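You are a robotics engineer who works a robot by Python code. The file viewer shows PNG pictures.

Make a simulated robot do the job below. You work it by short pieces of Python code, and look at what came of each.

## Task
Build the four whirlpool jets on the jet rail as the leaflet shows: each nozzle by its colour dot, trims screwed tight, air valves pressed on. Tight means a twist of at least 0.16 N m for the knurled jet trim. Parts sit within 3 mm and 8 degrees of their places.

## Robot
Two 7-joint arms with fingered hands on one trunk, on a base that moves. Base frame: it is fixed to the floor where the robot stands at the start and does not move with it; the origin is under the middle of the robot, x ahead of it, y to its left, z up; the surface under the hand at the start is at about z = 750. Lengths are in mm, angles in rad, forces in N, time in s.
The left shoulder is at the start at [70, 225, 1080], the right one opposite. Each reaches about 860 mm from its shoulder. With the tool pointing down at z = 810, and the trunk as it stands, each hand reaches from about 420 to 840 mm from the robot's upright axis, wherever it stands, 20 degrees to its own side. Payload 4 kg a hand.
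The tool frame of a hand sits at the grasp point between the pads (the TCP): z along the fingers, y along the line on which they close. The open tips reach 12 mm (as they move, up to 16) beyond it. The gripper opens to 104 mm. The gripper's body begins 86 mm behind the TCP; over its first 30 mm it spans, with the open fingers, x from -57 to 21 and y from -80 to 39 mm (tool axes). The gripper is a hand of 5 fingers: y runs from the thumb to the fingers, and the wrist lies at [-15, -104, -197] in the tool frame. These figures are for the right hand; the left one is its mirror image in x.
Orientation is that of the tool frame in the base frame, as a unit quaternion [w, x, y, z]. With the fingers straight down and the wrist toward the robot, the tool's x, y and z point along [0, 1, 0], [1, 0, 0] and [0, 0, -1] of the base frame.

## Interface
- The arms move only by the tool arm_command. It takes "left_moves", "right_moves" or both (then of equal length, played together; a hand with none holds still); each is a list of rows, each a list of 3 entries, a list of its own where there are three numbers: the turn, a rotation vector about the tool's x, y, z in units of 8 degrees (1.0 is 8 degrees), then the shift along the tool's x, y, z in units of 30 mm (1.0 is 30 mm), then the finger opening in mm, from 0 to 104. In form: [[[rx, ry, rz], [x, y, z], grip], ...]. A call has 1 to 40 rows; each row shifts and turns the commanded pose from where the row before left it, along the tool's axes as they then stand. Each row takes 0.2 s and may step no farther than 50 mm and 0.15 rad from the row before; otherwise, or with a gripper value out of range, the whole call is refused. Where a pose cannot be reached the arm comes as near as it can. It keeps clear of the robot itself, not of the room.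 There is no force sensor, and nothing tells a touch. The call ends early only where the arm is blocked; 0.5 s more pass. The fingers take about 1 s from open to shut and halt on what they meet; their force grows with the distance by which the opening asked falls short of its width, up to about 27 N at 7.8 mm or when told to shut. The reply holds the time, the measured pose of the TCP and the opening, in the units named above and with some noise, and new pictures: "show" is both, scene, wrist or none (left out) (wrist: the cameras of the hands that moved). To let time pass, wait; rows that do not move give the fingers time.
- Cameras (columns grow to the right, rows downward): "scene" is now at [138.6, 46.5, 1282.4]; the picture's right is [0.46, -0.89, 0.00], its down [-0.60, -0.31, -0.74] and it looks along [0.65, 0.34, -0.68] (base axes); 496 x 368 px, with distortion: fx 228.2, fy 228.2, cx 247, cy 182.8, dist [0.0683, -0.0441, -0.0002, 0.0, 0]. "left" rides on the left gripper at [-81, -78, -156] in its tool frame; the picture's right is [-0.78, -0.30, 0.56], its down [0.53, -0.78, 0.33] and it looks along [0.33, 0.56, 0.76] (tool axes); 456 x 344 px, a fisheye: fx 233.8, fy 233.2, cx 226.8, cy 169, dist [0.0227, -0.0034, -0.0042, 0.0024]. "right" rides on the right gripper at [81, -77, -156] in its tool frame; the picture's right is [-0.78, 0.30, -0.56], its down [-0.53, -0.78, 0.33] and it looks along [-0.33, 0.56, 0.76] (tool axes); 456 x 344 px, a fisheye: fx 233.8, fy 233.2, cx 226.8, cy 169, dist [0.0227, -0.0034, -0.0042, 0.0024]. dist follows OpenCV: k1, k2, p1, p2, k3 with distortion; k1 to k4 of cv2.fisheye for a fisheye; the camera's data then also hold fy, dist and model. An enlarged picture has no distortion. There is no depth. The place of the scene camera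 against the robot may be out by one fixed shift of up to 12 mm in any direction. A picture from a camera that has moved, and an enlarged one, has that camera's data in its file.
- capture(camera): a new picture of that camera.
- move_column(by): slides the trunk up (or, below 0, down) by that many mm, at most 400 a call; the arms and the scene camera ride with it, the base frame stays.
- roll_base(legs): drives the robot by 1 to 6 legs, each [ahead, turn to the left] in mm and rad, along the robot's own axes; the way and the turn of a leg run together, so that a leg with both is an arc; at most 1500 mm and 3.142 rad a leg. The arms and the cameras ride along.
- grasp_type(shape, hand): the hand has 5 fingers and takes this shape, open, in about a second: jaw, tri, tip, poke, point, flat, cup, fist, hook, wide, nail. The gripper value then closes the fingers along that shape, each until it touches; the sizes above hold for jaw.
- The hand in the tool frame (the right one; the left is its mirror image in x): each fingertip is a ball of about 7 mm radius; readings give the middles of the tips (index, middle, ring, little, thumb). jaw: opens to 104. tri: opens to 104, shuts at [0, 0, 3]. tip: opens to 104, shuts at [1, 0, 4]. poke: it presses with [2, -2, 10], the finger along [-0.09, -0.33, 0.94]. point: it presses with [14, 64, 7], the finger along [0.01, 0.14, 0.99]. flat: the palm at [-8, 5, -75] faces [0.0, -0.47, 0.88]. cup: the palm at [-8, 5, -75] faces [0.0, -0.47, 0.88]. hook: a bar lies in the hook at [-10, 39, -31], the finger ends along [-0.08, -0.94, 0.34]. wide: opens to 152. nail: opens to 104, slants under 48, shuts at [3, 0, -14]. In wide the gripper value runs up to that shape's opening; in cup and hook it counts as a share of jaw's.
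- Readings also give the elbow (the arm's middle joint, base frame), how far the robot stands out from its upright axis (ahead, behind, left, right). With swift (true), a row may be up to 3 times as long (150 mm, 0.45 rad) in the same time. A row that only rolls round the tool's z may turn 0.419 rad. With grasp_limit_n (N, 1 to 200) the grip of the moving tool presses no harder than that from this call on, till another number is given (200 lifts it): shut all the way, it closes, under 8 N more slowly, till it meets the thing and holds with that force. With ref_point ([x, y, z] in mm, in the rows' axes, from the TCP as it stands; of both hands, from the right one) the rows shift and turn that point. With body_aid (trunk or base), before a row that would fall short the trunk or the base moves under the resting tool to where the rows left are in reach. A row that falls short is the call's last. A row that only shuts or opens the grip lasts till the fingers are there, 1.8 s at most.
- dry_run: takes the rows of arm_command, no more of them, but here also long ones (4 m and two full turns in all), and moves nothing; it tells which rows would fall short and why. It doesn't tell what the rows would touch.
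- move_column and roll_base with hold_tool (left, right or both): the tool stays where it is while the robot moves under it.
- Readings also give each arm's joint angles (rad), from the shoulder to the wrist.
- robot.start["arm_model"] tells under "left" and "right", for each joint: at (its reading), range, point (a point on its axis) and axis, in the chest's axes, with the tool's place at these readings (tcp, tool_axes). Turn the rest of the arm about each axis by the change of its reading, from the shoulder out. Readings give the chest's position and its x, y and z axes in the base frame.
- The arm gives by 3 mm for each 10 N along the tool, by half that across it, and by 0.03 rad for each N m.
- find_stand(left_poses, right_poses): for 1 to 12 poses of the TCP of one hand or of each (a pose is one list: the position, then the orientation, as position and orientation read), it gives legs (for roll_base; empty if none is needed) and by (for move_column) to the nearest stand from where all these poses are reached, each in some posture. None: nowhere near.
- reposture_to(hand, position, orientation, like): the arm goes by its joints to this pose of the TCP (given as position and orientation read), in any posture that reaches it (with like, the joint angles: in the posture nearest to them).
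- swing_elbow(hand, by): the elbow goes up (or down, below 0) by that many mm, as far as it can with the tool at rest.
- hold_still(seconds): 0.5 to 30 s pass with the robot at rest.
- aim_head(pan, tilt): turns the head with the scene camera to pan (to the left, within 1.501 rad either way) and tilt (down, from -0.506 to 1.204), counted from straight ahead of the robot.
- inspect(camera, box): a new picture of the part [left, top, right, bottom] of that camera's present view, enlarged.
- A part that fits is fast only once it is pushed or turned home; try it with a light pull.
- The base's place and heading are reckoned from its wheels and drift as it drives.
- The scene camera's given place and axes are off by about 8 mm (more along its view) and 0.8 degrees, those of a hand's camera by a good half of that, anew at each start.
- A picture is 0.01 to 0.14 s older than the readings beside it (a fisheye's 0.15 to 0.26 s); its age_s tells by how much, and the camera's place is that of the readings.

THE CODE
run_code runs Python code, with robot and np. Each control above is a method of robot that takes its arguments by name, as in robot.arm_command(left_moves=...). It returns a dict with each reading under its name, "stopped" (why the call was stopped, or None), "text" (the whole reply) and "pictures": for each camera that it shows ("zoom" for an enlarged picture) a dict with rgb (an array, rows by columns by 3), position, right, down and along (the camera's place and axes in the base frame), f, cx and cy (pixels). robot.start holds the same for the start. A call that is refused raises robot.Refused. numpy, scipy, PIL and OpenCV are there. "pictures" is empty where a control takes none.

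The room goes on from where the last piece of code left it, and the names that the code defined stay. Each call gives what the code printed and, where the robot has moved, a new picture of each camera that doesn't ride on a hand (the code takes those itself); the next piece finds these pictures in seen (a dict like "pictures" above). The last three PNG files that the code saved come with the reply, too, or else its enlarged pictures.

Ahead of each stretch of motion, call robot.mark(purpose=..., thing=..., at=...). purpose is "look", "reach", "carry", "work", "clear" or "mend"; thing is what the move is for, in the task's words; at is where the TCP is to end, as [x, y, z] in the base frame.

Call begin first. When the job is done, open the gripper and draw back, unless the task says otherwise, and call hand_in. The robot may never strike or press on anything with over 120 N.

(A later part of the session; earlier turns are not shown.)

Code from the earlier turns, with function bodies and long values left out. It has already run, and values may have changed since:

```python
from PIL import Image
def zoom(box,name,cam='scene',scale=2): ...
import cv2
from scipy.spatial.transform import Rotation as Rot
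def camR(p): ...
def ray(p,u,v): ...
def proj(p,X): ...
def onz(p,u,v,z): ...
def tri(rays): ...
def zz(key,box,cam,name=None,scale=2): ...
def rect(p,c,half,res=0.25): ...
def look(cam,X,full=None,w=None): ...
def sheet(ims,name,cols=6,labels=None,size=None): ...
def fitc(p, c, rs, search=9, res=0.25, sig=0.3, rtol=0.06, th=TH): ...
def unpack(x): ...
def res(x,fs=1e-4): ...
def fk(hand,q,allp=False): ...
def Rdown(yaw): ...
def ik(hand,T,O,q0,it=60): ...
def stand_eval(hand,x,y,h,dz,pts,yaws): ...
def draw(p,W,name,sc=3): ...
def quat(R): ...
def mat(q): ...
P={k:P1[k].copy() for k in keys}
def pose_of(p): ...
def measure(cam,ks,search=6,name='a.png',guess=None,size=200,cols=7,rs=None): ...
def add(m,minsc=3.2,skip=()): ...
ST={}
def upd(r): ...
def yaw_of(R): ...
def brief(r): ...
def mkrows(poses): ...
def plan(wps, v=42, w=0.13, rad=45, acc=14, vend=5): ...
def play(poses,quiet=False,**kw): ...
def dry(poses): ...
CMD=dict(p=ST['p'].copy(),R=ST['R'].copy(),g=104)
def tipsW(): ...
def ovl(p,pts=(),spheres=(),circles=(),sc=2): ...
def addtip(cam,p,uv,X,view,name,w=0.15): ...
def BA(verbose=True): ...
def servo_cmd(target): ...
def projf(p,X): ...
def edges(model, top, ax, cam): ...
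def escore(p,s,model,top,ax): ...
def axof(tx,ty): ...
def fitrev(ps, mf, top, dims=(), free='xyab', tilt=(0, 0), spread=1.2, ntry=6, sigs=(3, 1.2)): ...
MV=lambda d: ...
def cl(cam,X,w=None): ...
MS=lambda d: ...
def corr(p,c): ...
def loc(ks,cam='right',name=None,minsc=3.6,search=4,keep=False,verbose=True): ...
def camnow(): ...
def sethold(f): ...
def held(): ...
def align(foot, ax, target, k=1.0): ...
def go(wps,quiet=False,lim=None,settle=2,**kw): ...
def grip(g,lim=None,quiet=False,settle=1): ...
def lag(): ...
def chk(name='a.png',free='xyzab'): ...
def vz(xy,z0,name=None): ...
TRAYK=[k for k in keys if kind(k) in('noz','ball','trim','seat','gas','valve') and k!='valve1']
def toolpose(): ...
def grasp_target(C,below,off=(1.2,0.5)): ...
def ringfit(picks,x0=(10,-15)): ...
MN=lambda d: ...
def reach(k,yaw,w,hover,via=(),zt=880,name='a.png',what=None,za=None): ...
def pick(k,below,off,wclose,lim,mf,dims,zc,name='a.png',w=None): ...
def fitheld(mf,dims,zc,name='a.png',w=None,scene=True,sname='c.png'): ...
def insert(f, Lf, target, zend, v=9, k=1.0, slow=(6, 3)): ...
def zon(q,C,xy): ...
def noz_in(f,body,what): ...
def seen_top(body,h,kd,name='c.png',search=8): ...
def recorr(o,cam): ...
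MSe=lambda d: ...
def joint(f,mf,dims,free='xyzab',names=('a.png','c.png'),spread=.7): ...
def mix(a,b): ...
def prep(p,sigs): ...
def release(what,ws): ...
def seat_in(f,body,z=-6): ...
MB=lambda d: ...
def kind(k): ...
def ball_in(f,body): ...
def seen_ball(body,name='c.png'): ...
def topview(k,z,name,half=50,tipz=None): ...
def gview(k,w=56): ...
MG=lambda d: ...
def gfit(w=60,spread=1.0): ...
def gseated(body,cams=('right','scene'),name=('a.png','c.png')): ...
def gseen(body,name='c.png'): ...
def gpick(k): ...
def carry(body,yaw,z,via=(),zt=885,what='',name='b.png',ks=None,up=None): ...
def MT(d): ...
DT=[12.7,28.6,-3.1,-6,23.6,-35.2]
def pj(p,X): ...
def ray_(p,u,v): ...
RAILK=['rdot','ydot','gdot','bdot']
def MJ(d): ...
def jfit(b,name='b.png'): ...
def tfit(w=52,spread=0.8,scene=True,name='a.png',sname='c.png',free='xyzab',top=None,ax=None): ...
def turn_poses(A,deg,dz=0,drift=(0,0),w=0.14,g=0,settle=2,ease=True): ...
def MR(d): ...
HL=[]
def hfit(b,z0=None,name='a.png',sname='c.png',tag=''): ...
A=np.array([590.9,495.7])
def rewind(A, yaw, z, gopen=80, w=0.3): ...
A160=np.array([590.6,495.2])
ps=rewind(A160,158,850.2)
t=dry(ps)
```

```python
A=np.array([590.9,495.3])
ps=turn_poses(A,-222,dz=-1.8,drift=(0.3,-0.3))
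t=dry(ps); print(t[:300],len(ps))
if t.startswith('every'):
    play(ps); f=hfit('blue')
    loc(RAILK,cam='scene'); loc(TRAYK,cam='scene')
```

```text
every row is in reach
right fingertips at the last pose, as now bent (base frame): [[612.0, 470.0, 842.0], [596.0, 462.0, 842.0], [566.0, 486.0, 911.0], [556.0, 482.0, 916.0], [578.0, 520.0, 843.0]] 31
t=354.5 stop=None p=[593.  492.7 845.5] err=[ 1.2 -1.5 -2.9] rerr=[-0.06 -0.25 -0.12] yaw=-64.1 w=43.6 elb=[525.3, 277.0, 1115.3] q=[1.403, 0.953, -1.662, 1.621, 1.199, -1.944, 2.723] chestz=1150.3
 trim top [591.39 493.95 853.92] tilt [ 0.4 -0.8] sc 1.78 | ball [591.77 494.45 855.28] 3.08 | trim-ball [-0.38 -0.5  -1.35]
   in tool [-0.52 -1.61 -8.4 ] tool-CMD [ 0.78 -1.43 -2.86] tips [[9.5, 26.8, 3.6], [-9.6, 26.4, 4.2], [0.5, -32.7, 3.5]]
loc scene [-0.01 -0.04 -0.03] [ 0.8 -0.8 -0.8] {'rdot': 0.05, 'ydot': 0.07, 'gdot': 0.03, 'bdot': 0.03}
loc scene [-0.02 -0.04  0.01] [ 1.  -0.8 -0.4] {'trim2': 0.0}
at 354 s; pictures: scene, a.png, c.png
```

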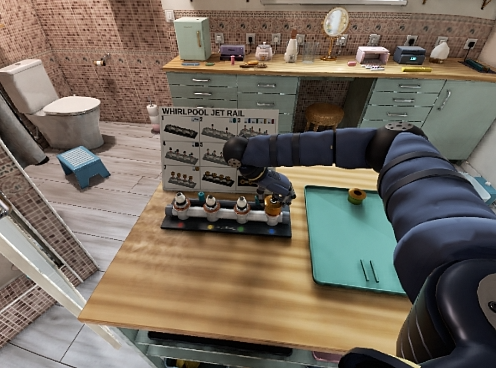

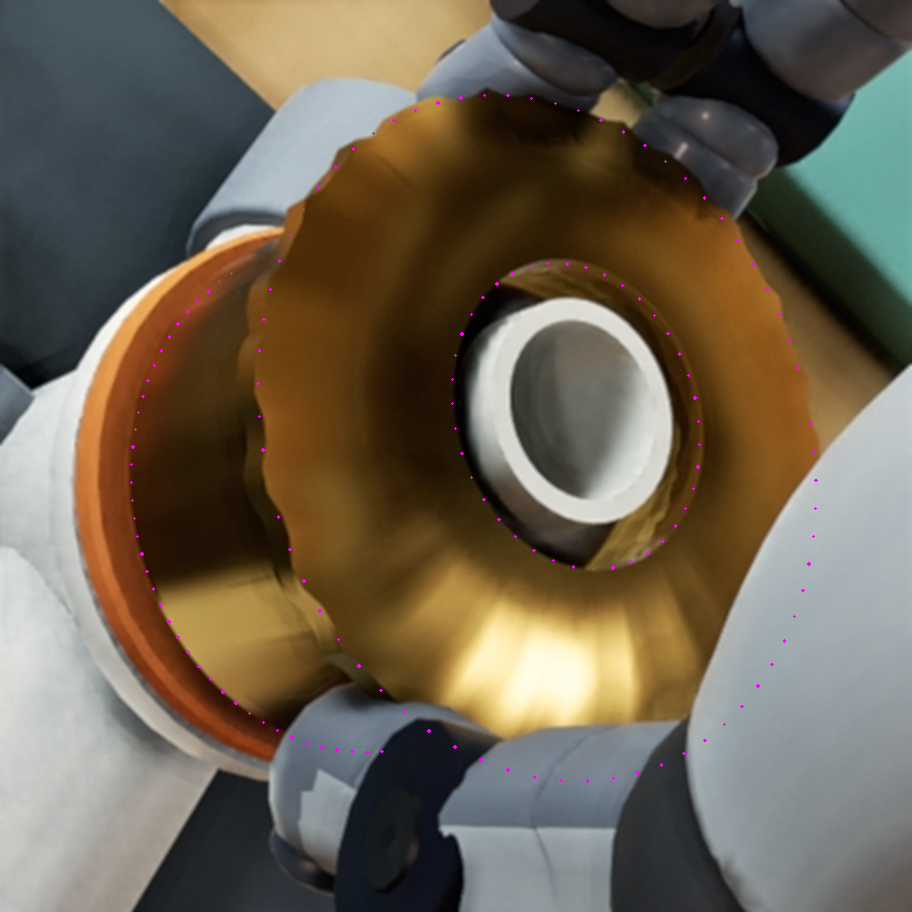

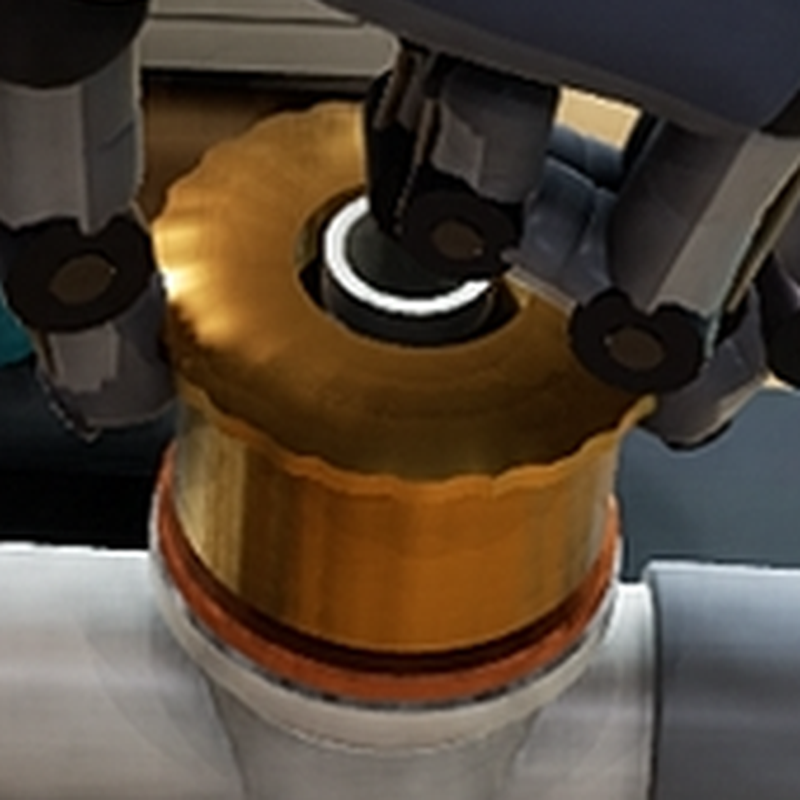

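```python
from scipy.ndimage import map_coordinates, gaussian_filter, gaussian_filter1d
def knurl(f,ns=None,plot=None):
    p=f['p1']; c=f['top']+f['ax']*DT[2]
    tp,tR=toolpose()
    ex=tR[:,0]-f['ax']*(tR[:,0]@f['ax']); ex/=np.linalg.norm(ex); ey=np.cross(f['ax'],ex)
    th=np.radians(np.arange(0,360,0.5)); rr=np.arange(25.5,31.5,0.1)
    X=c+rr[:,None,None]*(np.cos(th)[None,:,None]*ex+np.sin(th)[None,:,None]*ey)
    uv=pj(p,X.reshape(-1,3))
    lab=cv2.cvtColor(p['rgb'].astype(np.float32)/255,cv2.COLOR_RGB2Lab)
    S=np.stack([map_coordinates(lab[...,i],[uv[:,1],uv[:,0]],order=1).reshape(len(rr),len(th)) for i in range(3)],-1)
    rgb=np.stack([map_coordinates(p['rgb'][...,i].astype(float),[uv[:,1],uv[:,0]],order=1).reshape(len(rr),len(th)) for i in range(3)],-1)
    G=np.sqrt((gaussian_filter(S,(1.5,1,0),order=(1,0,0))**2).sum(-1))
    m=(rr>27.4)&(rr<29.9)
    W=G[m]**3; e=(W*rr[m,None]).sum(0)/W.sum(0); wt=np.minimum(G[m].max(0),np.percentile(G[m].max(0),60))
    e=np.clip(e-gaussian_filter1d(e,16,mode='wrap'),-0.6,0.6)
    out={n:(wt*e*np.exp(-1j*n*th)).sum()/wt.sum() for n in (ns or range(16,44))}
    if plot: Image.fromarray(np.clip(rgb[::-1],0,255).astype(np.uint8)).resize((1440,300),Image.LANCZOS).save(plot)
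    return out
o=knurl(f,plot='a.png'); print({n:round(abs(v),3) for n,v in o.items()})
for y in (180,200,215):
    ps=rewind(A160,y,848.5); print(y,dry(ps)[:250])
```

```text
{16: np.float64(0.028), 17: np.float64(0.047), 18: np.float64(0.024), 19: np.float64(0.054), 20: np.float64(0.052), 21: np.float64(0.026), 22: np.float64(0.014), 23: np.float64(0.03), 24: np.float64(0.092), 25: np.float64(0.028), 26: np.float64(0.094), 27: np.float64(0.006), 28: np.float64(0.021), 29: np.float64(0.025), 30: np.float64(0.021), 31: np.float64(0.029), 32: np.float64(0.06), 33: np.float64(0.018), 34: np.float64(0.028), 35: np.float64(0.03), 36: np.float64(0.052), 37: np.float64(0.026), 38: np.float64(0.02), 39: np.float64(0.005), 40: np.float64(0.026), 41: np.float64(0.019), 42: np.float64(0.028), 43: np.float64(0.022)}
180 every row is in reach
right fingertips at the last pose, as now bent (base frame): [[563.0, 482.0, 842.0], [563.0, 501.0, 842.0], [594.0, 517.0, 912.0], [595.0, 529.0, 916.0], [622.0, 492.0, 843.0]]
200 every row is in reach
right fingertips at the last pose, as now bent (base frame): [[568.0, 474.0, 842.0], [561.0, 492.0, 842.0], [585.0, 517.0, 912.0], [582.0, 529.0, 916.0], [620.0, 503.0, 843.0]]
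215 every row is in reach
right fingertips at the last pose, as now bent (base frame): [[573.0, 468.0, 842.0], [562.0, 484.0, 842.0], [579.0, 515.0, 912.0], [573.0, 525.0, 916.0], [616.0, 510.0, 843.0]]
at 354 s; pictures: scene, a.png
```

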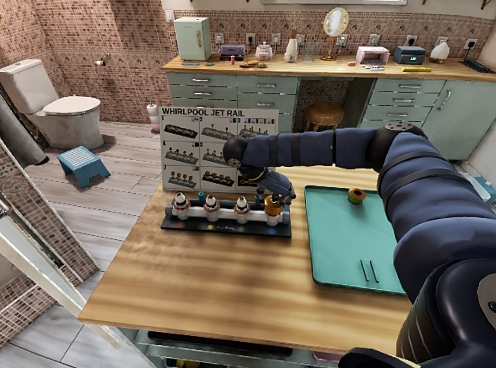

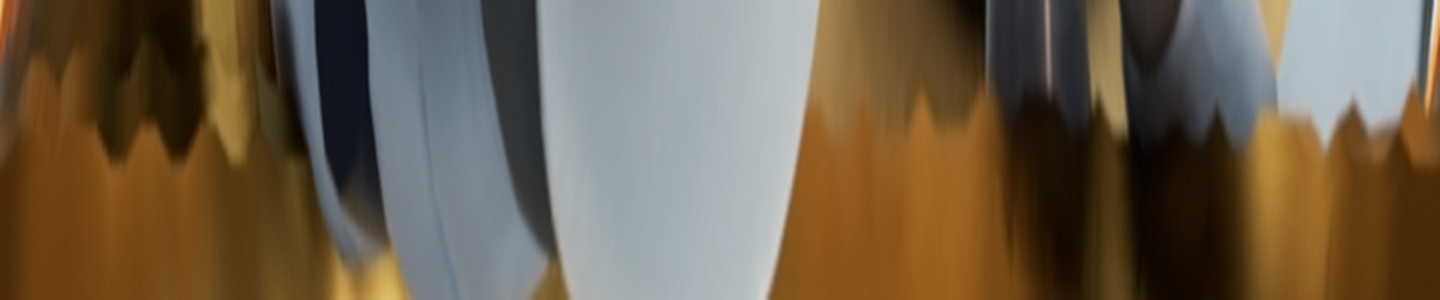

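```python
def strip(f):
    knurl(f,ns=[24],plot='tmp_strip.jpg'); return Image.open('tmp_strip.jpg').copy()
def strips(ims,name='b.png'):
    S=Image.new('RGB',(1440,200*len(ims)))
    for i,im in enumerate(ims): S.paste(im.resize((1440,196)),(0,200*i))
    S.save(name)
def stroke(b,A,y0,deg,lim=10,ztop=None,dz=None):
    # ztop: height of the trim's top now
    z=ztop-7.5+2.0
    ps=rewind(A,y0,z); ps.append((ps[-1][0],ps[-1][1],0))
    t=dry(ps)
    if not t.startswith('every'): print(t[:400]); return None
    play(ps,grasp_limit_n=lim)
    f0=hfit(b,z0=ztop,name='tmp.jpg',sname='tmp.jpg',tag='start'); s0=strip(f0)
    ps=turn_poses(A,-deg,dz=-deg/180 if dz is None else dz,w=0.147)
    t=dry(ps)
    if not t.startswith('every'): print(t[:400]); return None
    play(ps)
    f=hfit(b,z0=ztop-deg/180,tag='end'); strips([s0,strip(f)])
    return f
AB=np.array([591.2,495.3])
f=stroke('blue',AB,195,260,ztop=856.7-1.35)
```

```text
t=361.9 stop=None p=[589.4 493.4 846.7] err=[-1.  -1.7 -3.1] rerr=[0.07 0.09 0.27] yaw=-164.7 w=47.3 elb=[525.5, 277.5, 1123.9] q=[1.466, 0.948, -1.761, 1.094, 2.107, -1.754, -2.351] chestz=1153.1
start trim top [591.   493.8  849.99] tilt [-1.8  3.5] sc 1.25 | ball [589.58 493.68 853.92] 1.91 | trim-ball [ 1.42  0.12 -3.93]
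   in tool [-0.41 -2.67 -3.14] tool-CMD [-1.89 -2.39 -2.99] tips [[9.5, 29.5, 3.9], [-9.3, 28.3, 4.7], [0.0, -34.1, 2.6]]
t=369.6 stop=None p=[590.1 492.3 846.4] err=[-1.4 -2.3 -2. ] rerr=[0.31 0.19 0.29] yaw=-64.7 w=44.2 elb=[527.7, 280.6, 1117.1] q=[1.417, 0.953, -1.679, 1.62, 1.222, -1.936, 2.73] chestz=1150.8
end trim top [591.44 494.07 852.14] tilt [-0.3 -0.8] sc 1.72 | ball [591.6  494.66 855.31] 3.19 | trim-ball [-0.17 -0.59 -3.17]
   in tool [ 1.02 -0.89 -5.72] tool-CMD [-0.66 -1.73 -1.99] tips [[9.5, 29.5, 3.9], [-9.2, 26.4, 4.5], [-0.1, -32.9, 3.2]]
at 370 s; pictures: scene, a.png, c.png, b.png
```

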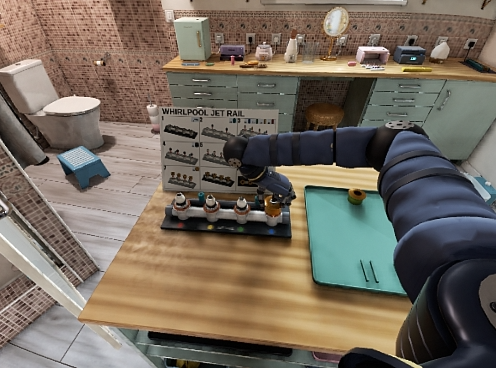

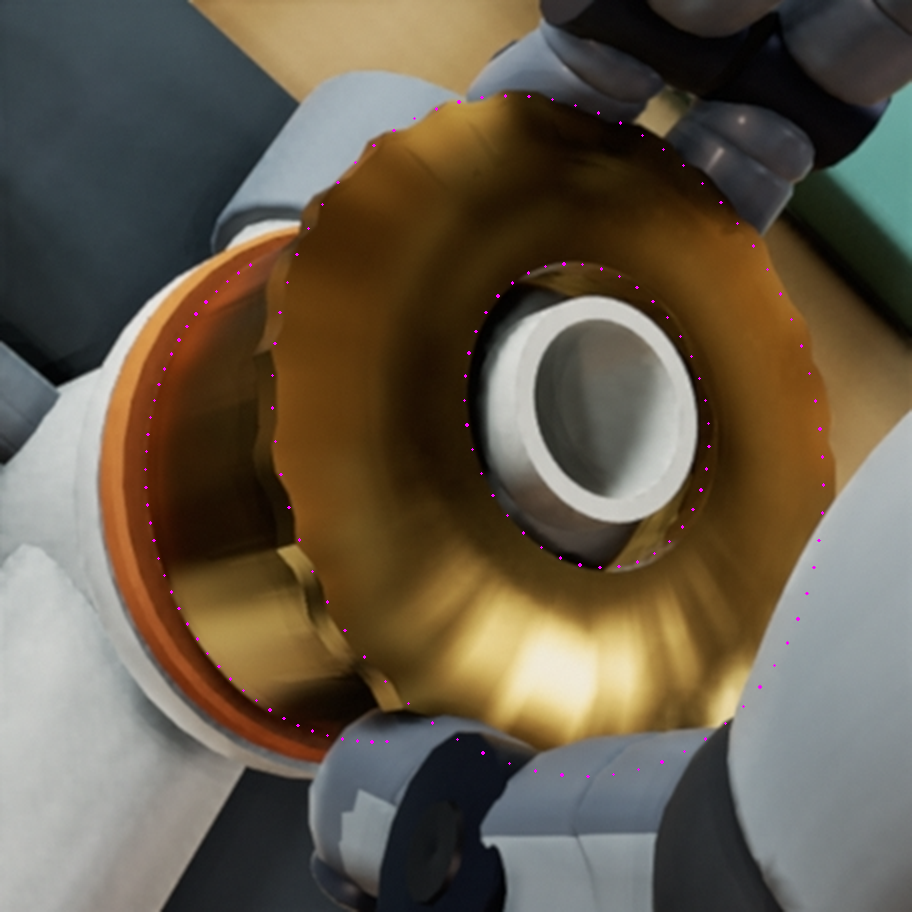

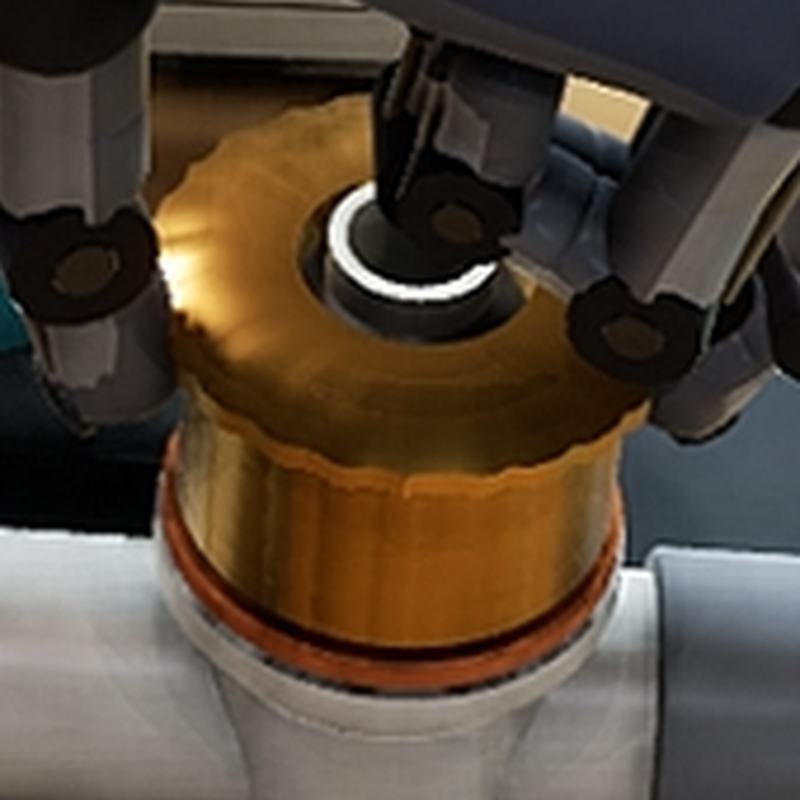

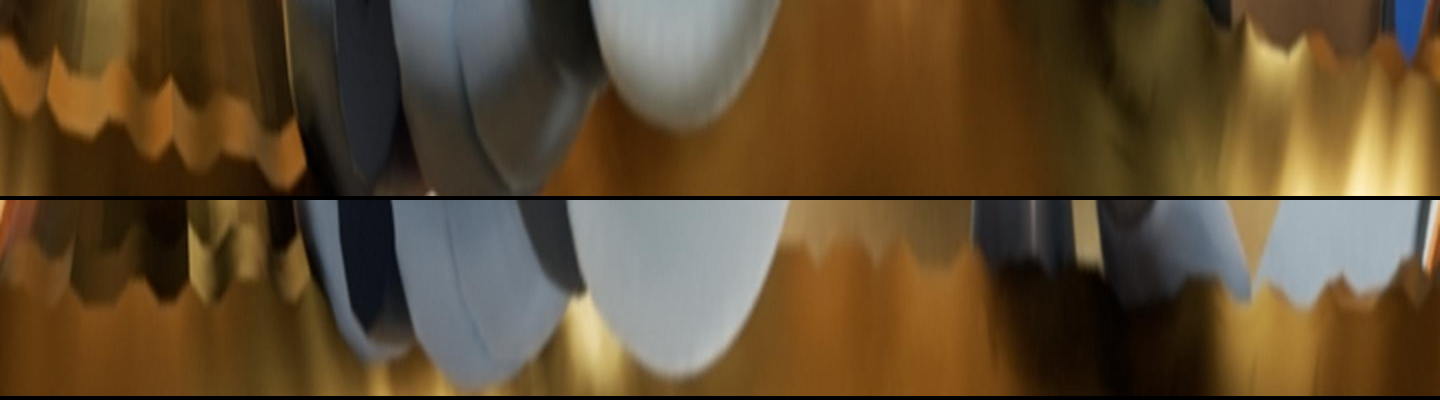

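```python
def hstrip(b,ztop,save=None):
    loc(RAILK,verbose=False); tp,tR=toolpose()
    top=tp+tR@np.array([0,-1.2,-6.5])
    p1=cl('right',top-[0,0,14],44)
    f=fitrev([p1],MT,top,dims=DT,free='xyzab',spread=1.2,ntry=8); f['p1']=p1
    if save: f['ims'][0].save(save)
    print('   hand fit: in tool',(tR.T@(f['top']-tp)).round(2),'tilt',f['tilt'].round(1),round(f['sc'],2))
    return strip(f)
def regrip(b,A,y0,ztop,lim=10):
    ps=rewind(A,y0,ztop-7.5+2.0); ps.append((ps[-1][0],ps[-1][1],0))
    t=dry(ps)
    if not t.startswith('every'): raise RuntimeError(t[:400])
    play(ps,grasp_limit_n=lim)
def screw(A,deg,dz=None,w=0.147,drift=(0,0),**kw):
    ps=turn_poses(A,-deg,dz=-deg/150 if dz is None else dz,w=w,drift=drift)
    t=dry(ps)
    if not t.startswith('every'): raise RuntimeError(t[:400])
    play(ps,**kw)
regrip('blue',AB,195,856.7-3.17)
SS=[hstrip('blue',853.5)]
screw(AB,170)
SS.append(hstrip('blue',852.4)); f=hfit('blue',z0=852.3); strips(SS)
```

```text
t=377.5 stop=None p=[590.3 491.9 849.5] err=[-0.1 -3.2  1.5] rerr=[ 0.    0.   -0.05] yaw=-165.0 w=48.5 elb=[528.9, 279.8, 1130.9] q=[1.492, 0.946, -1.803, 1.094, 2.131, -1.744, -2.351] chestz=1151.8
   hand fit: in tool [ 1.09 -2.53 -5.74] tilt [-3.7  1.9] 1.7
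t=382.4 stop=None p=[590.4 493.9 847. ] err=[-1.5 -1.7  0.1] rerr=[-0.1   0.06 -0.5 ] yaw=24.5 w=45.3 elb=[506.7, 140.5, 1140.3] q=[1.52, 1.379, -1.878, 2.059, 0.709, -1.112, 1.482] chestz=1150.0
   hand fit: in tool [ 1.93 -1.8  -9.17] tilt [1.6 0.7] 1.85
 trim top [588.98 494.61 853.75] tilt [1.4 0.7] sc 1.66 | ball [590.87 494.68 855.57] 2.86 | trim-ball [-1.89 -0.07 -1.82]
   in tool [ 1.33 -1.32 -7.92] tool-CMD [-1.19 -1.7  -1.06] tips [[8.2, 29.3, 3.2], [-7.4, 28.9, 4.2], [1.4, -33.3, 2.7]]
at 382 s; pictures: scene, a.png, c.png, b.png
```

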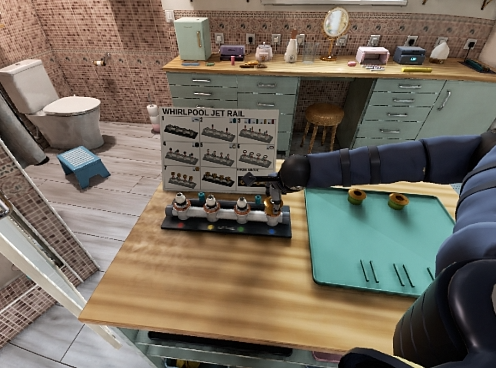

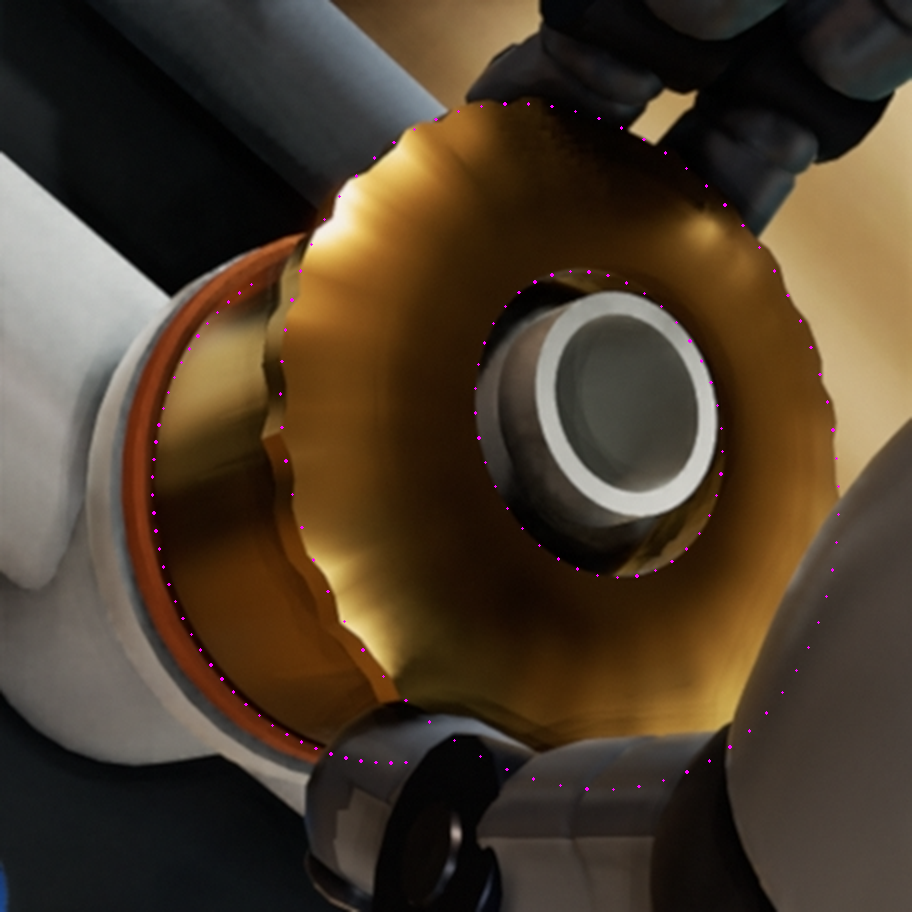

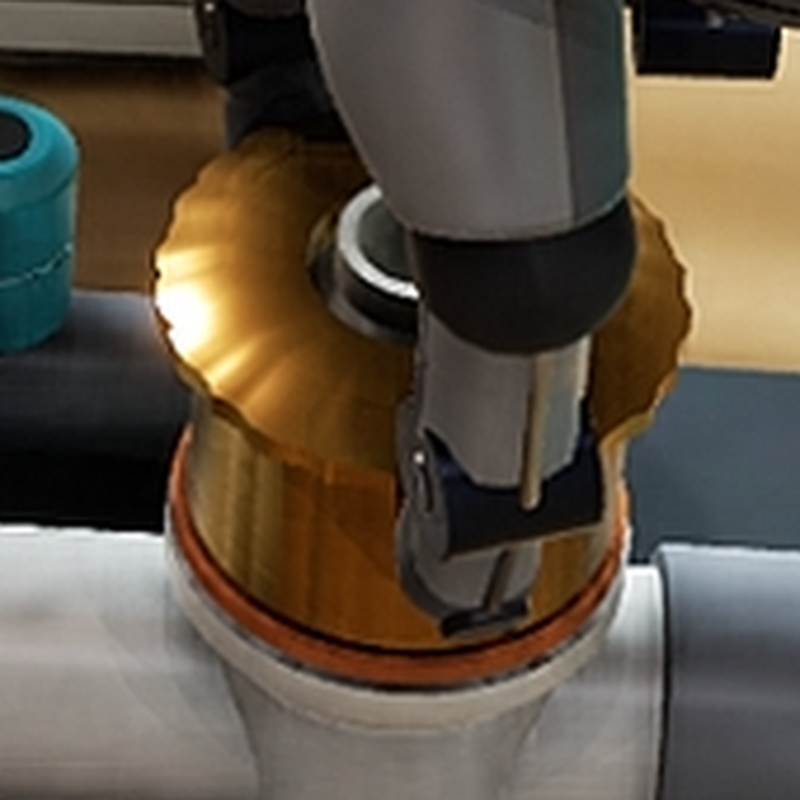

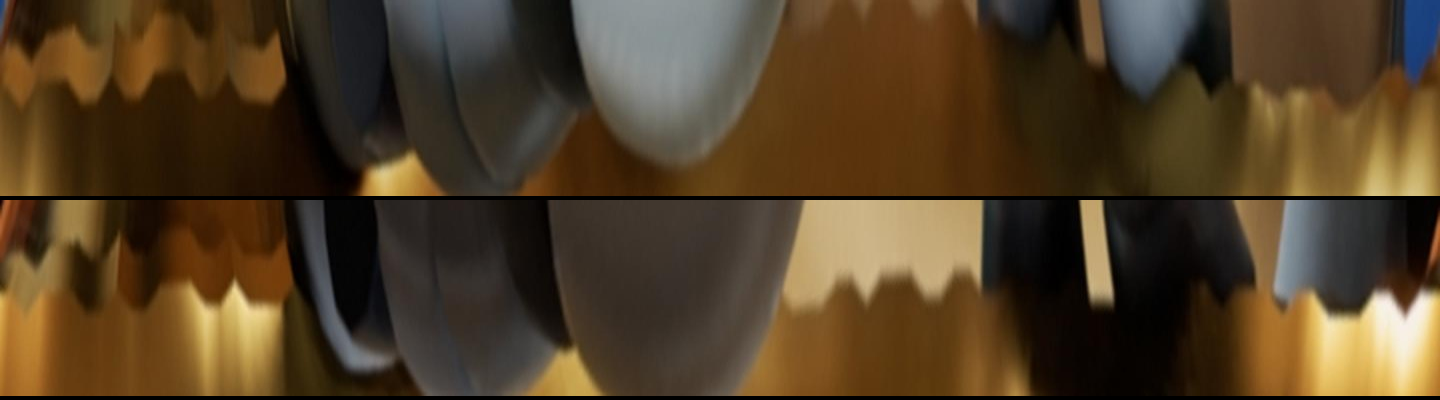

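```python
screw(AB,88)
SS.append(hstrip('blue',852.4)); f=hfit('blue',z0=851.5); strips(SS)
```

```text
t=385.3 stop=None p=[590.5 493.6 844.8] err=[-1.1 -1.  -1.5] rerr=[ 0.25 -0.06 -0.51] yaw=-63.5 w=44.6 elb=[529.0, 277.0, 1117.7] q=[1.419, 0.951, -1.698, 1.623, 1.208, -1.916, 2.719] chestz=1154.2
   hand fit: in tool [ 1.34 -1.93 -8.97] tilt [-2.1 -2.9] 1.86
 trim top [591.43 494.07 851.51] tilt [-2.  -2.8] sc 1.72 | ball [591.56 494.27 855.48] 2.84 | trim-ball [-0.13 -0.2  -3.97]
   in tool [ 1.08 -1.68 -8.37] tool-CMD [-0.34 -2.5  -3.16] tips [[9.0, 28.3, 4.4], [-7.9, 27.8, 3.8], [-0.5, -33.0, 3.0]]
at 385 s; pictures: scene, a.png, c.png, b.png
```

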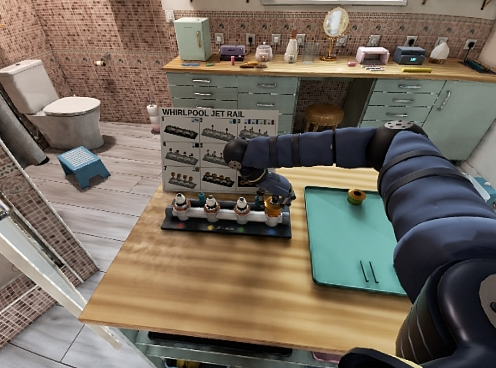

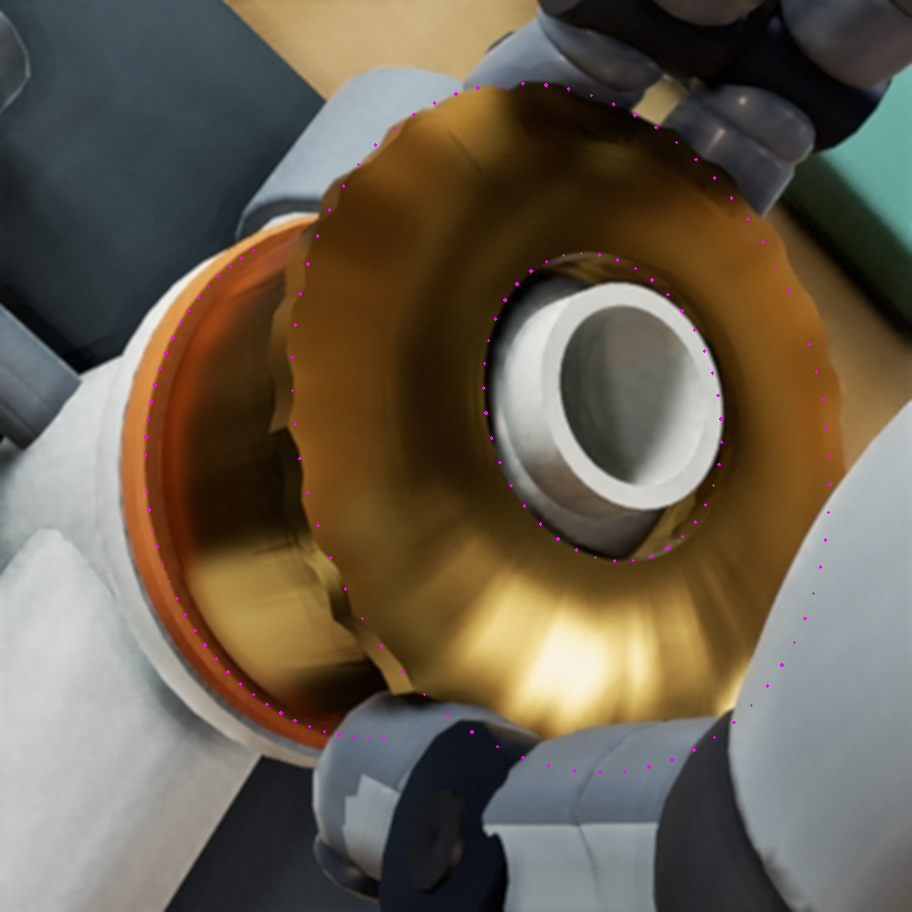

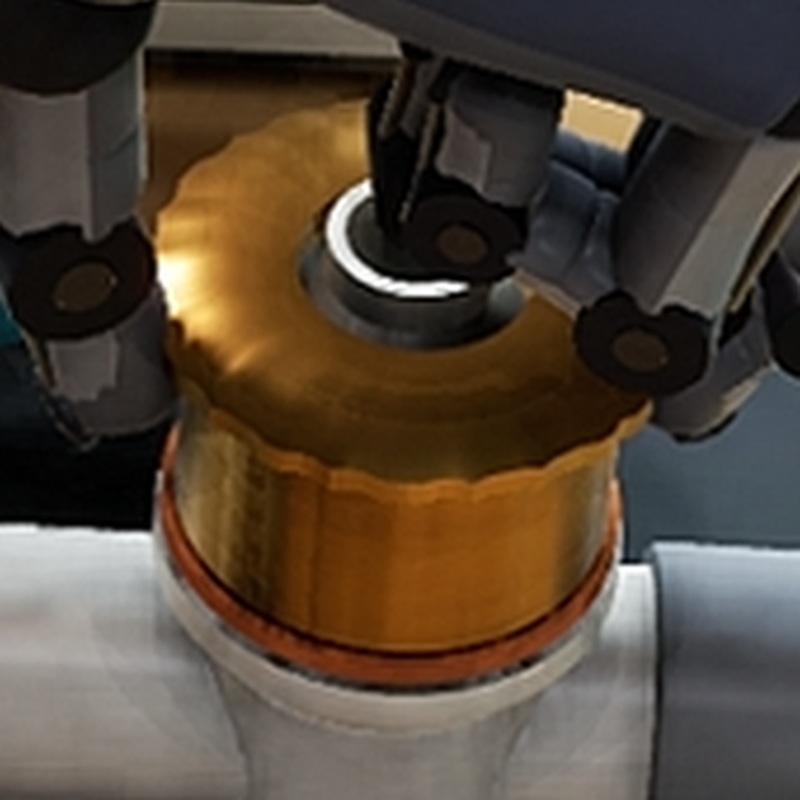

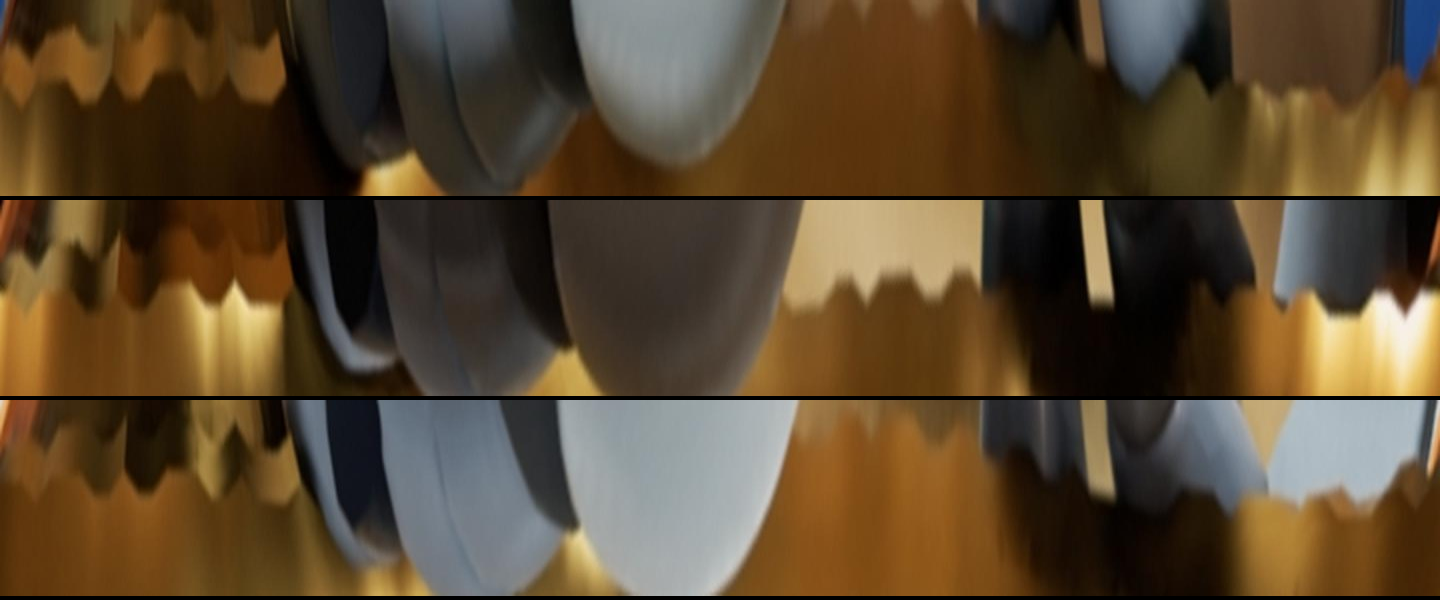

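```python
regrip('blue',AB,120,852.2)
SS=[hstrip('blue',852.2)]
screw(AB,70,dz=-0.3)
SS.append(hstrip('blue',852)); f=hfit('blue',z0=851.8); strips(SS)
```

```text
t=391.7 stop=None p=[590.3 493.7 844.4] err=[-0.5 -2.3 -2.3] rerr=[-0.03  0.11 -0.09] yaw=119.9 w=45.8 elb=[509.9, 154.4, 1143.6] q=[1.504, 1.335, -1.834, 1.52, 2.227, -0.953, -1.279] chestz=1154.1
   hand fit: in tool [-0.01 -0.17 -6.45] tilt [0.1 2.8] 1.67
t=394.3 stop=None p=[591.  493.7 844.9] err=[-0.7 -2.2 -1.5] rerr=[ 0.    0.   -0.13] yaw=49.9 w=44.6 elb=[492.3, 111.8, 1143.8] q=[1.485, 1.471, -1.848, 2.0, 0.873, -0.768, 0.918] chestz=1154.1
   hand fit: in tool [-0.1  -0.2  -6.15] tilt [ 2.  -0.2] 1.73
 trim top [586.72 493.71 854.47] tilt [ 4.4 -1.3] sc 1.68 | ball [589.03 494.6  857.28] 4.06 | trim-ball [-2.31 -0.88 -2.81]
   in tool [  2.27  -2.68 -10.47] tool-CMD [-1.5  -1.59 -2.39] tips [[9.7, 29.0, 4.1], [-7.9, 27.8, 3.8], [0.1, -32.3, 3.4]]
at 394 s; pictures: scene, a.png, c.png, b.png
```

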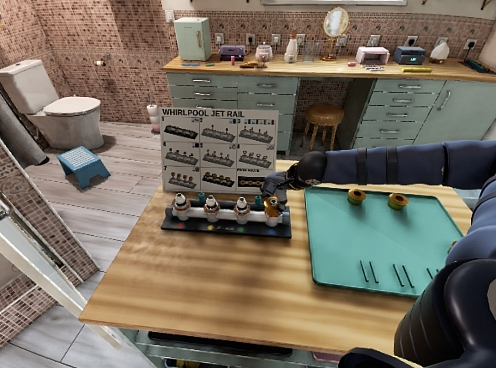

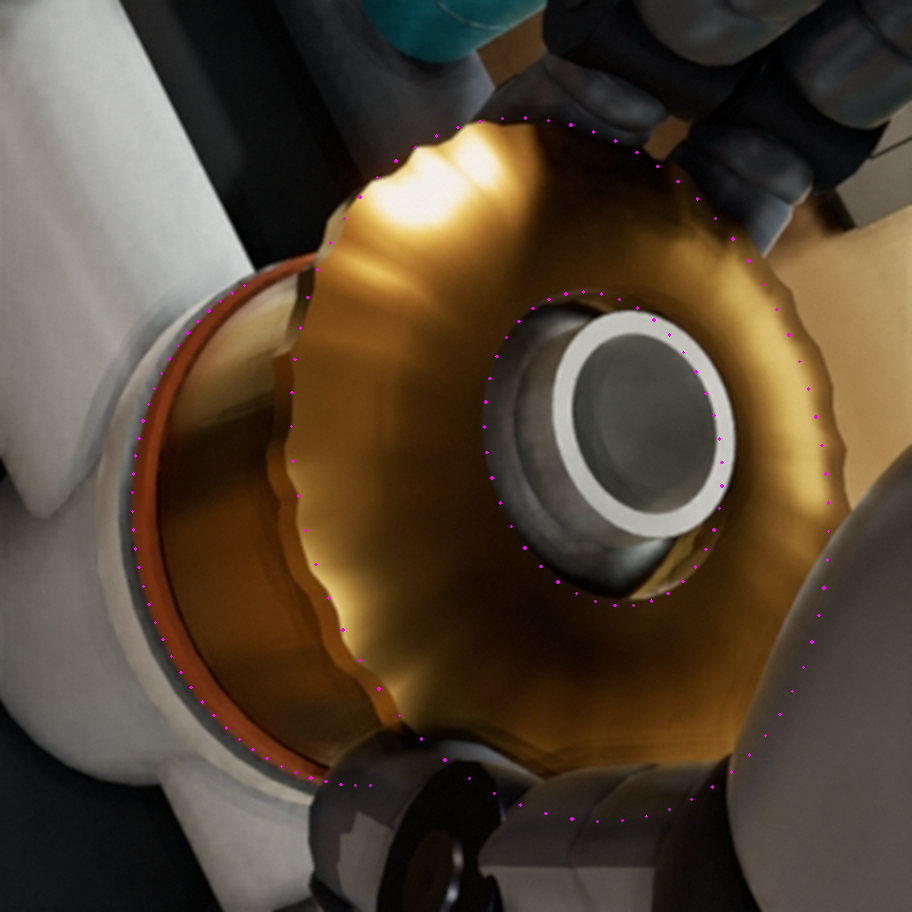

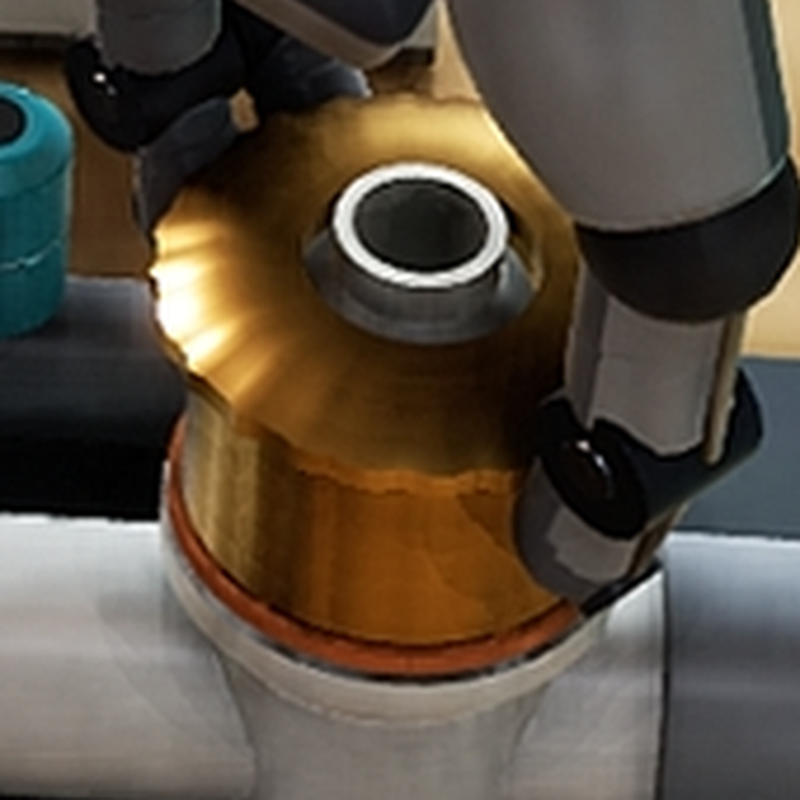

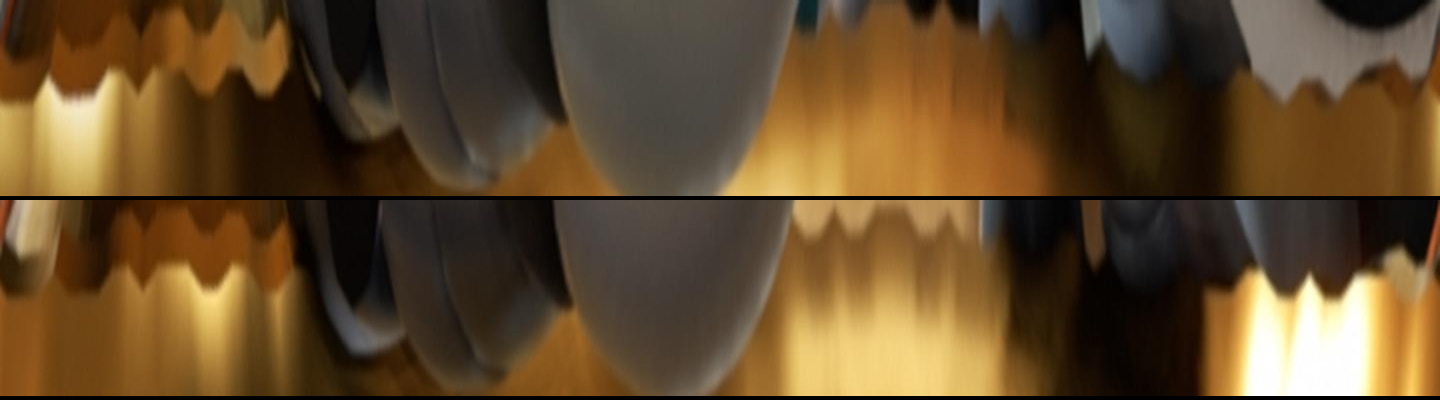

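```python
def MT2(d): return [('c',12.7,0,'near',25),('c',28.6,-3.1,'all',90)]
def hstrip(b,ztop=None,save=None):
    loc(RAILK,verbose=False); tp,tR=toolpose()
    top=tp+tR@np.array([0,-1.2,-6.5])
    p1=cl('right',top-[0,0,14],44)
    f=fitrev([p1],MT2,top,dims=DT,free='xyz',spread=1.2,ntry=8); f['p1']=p1
    if save: f['ims'][0].save(save)
    print('   hand fit: in tool',(tR.T@(f['top']-tp)).round(2),round(f['sc'],2),'tips',ST['tips'][[0,1,4]].round(1).tolist())
    return strip(f)
def sview(b,name='c.png'):
    loc(RAILK,cam='scene'); p2=cl('scene',P[b]+[0,0,2],42)
    uv=pj(p2,P[b]+[0,0,6])[0]*2
    Image.fromarray(p2['rgb']).resize((992,738),Image.LANCZOS).crop((int(uv[0]-170),int(uv[1]-170),int(uv[0]+170),int(uv[1]+170))).resize((800,800),Image.LANCZOS).save(name)
    return p2
SS.append(hstrip('blue'))
screw(AB,50,dz=-0.2)
SS.append(hstrip('blue',save='a.png')); sview('blue'); strips(SS[-3:])
```

```text
hand fit: in tool [-0.7   1.82 -2.66] 1.23 tips [[9.7, 29.0, 4.1], [-7.9, 27.8, 3.8], [0.1, -32.3, 3.4]]
t=396.2 stop=None p=[591.1 492.5 842.5] err=[-0.9 -2.8 -3.7] rerr=[0.08 0.08 0.49] yaw=0.5 w=43.9 elb=[518.7, 186.7, 1139.4] q=[1.546, 1.239, -1.904, 2.023, 0.759, -1.415, 1.894] chestz=1151.2
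   hand fit: in tool [-0.76 -0.9  -6.98] 1.39 tips [[9.9, 27.6, 3.8], [-7.9, 27.8, 3.8], [-2.1, -31.8, 2.7]]
loc scene [-0.02 -0.03 -0.01] [ 0.7 -0.7 -0.6] {'rdot': 0.04, 'ydot': 0.06, 'gdot': 0.03, 'bdot': 0.02}
at 396 s; pictures: scene, a.png, c.png, b.png
```

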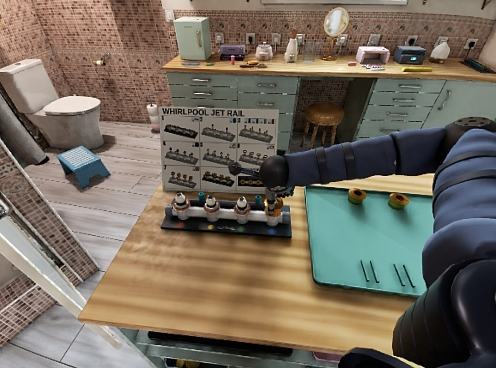

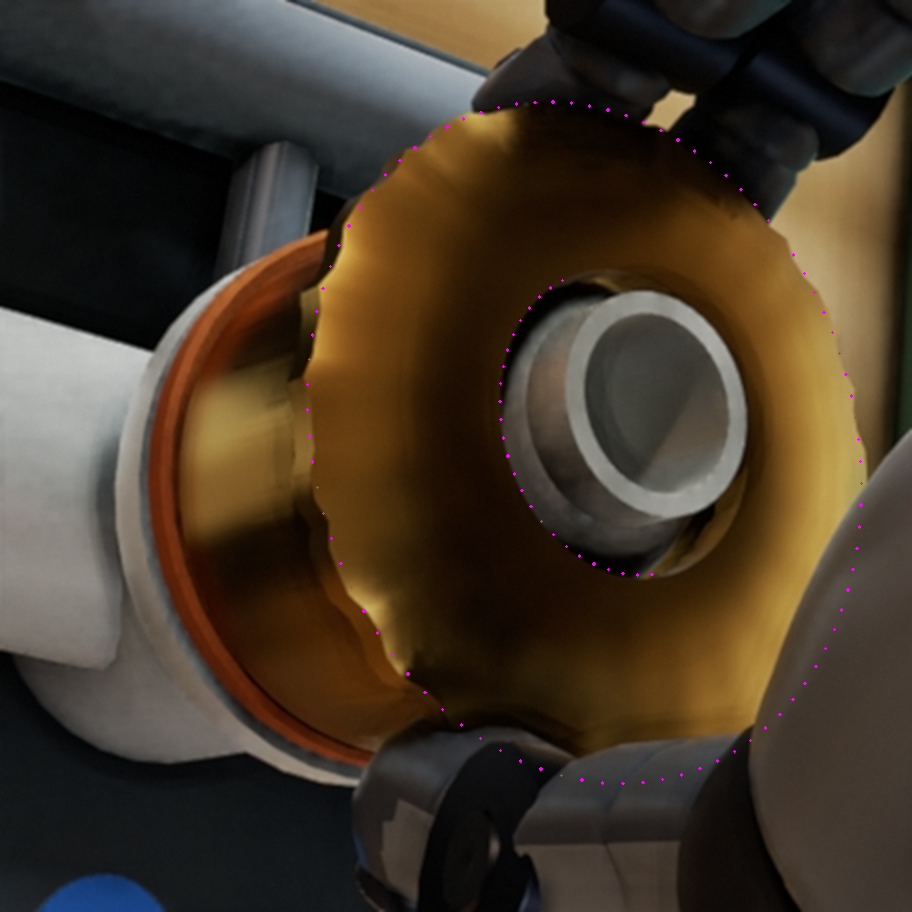

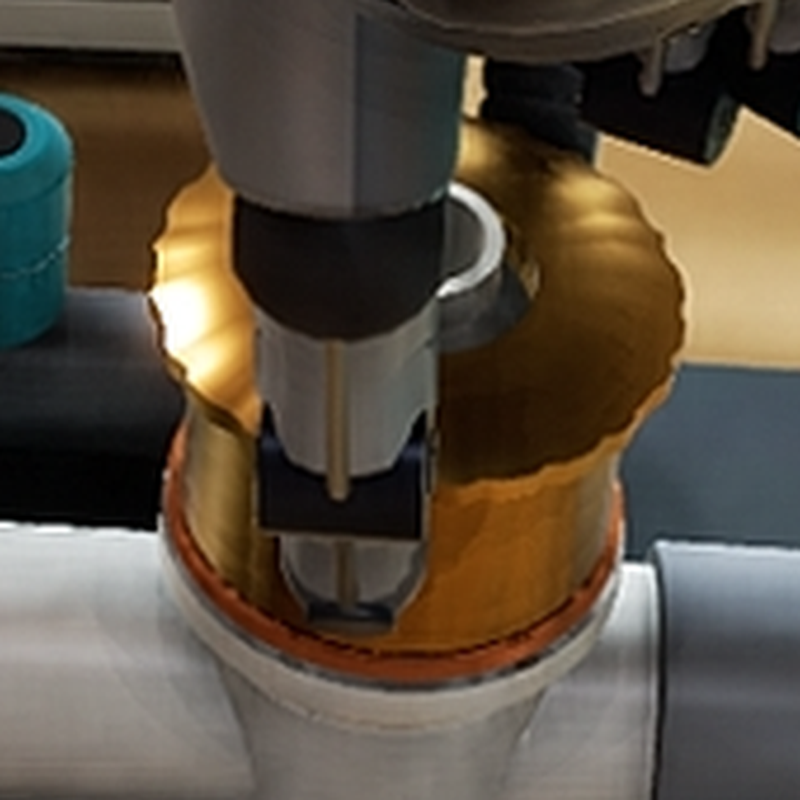

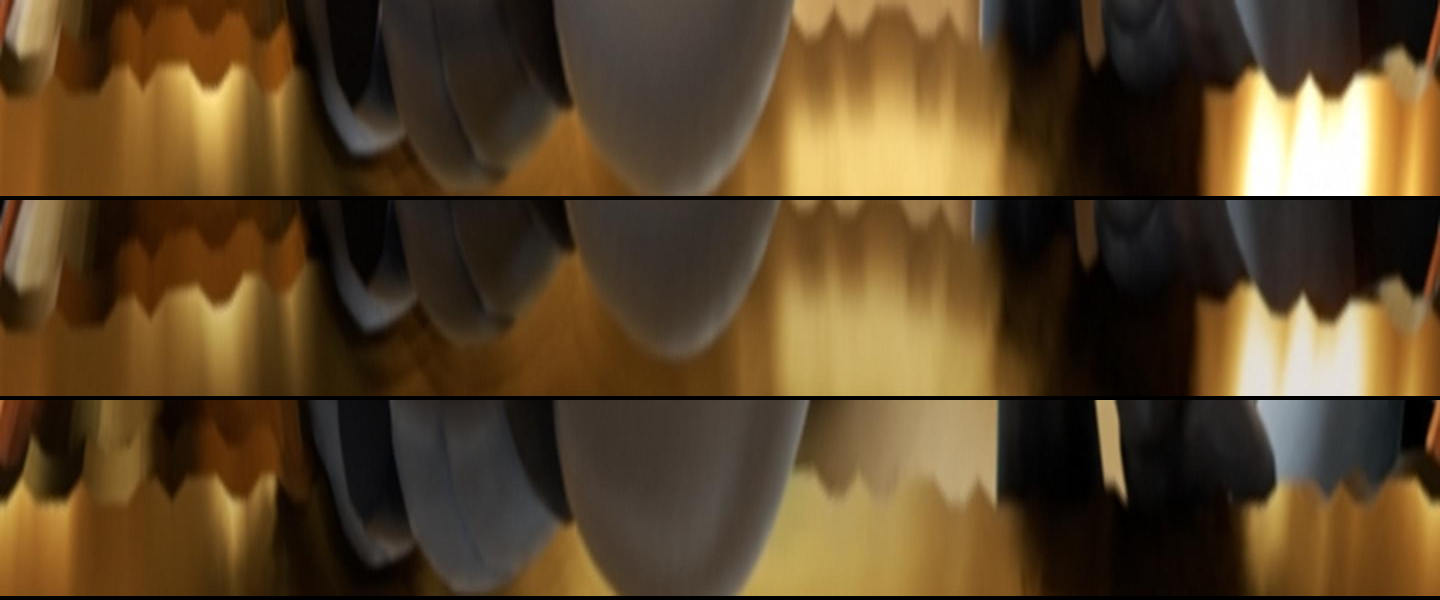

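```python
screw(AB,25,dz=0,w=0.11)
SS.append(hstrip('blue',save='a.png')); sview('blue'); strips(SS[-3:])
for i in range(3):
    r=robot.capture(camera='scene'); print([k for k in r.keys()][:30] if i==0 else '')
```

```text
t=398.0 stop=None p=[591.3 491.5 841.7] err=[-0.6 -3.5 -4.5] rerr=[-0.1  -0.06  0.66] yaw=-24.3 w=42.6 elb=[526.1, 227.7, 1132.8] q=[1.496, 1.107, -1.831, 1.911, 0.909, -1.676, 2.241] chestz=1149.9
   hand fit: in tool [ 2.6  -1.75 -9.27] 1.82 tips [[9.9, 27.6, 3.8], [-9.1, 26.8, 3.6], [-5.8, -33.3, 2.6]]
loc scene [-0.02 -0.04 -0.02] [ 0.7 -0.8 -0.7] {'rdot': 0.04, 'ydot': 0.06, 'gdot': 0.03, 'bdot': 0.02}
['stopped', 'text', 'taken', 'pictures']
at 398 s; pictures: scene, a.png, c.png, b.png
```

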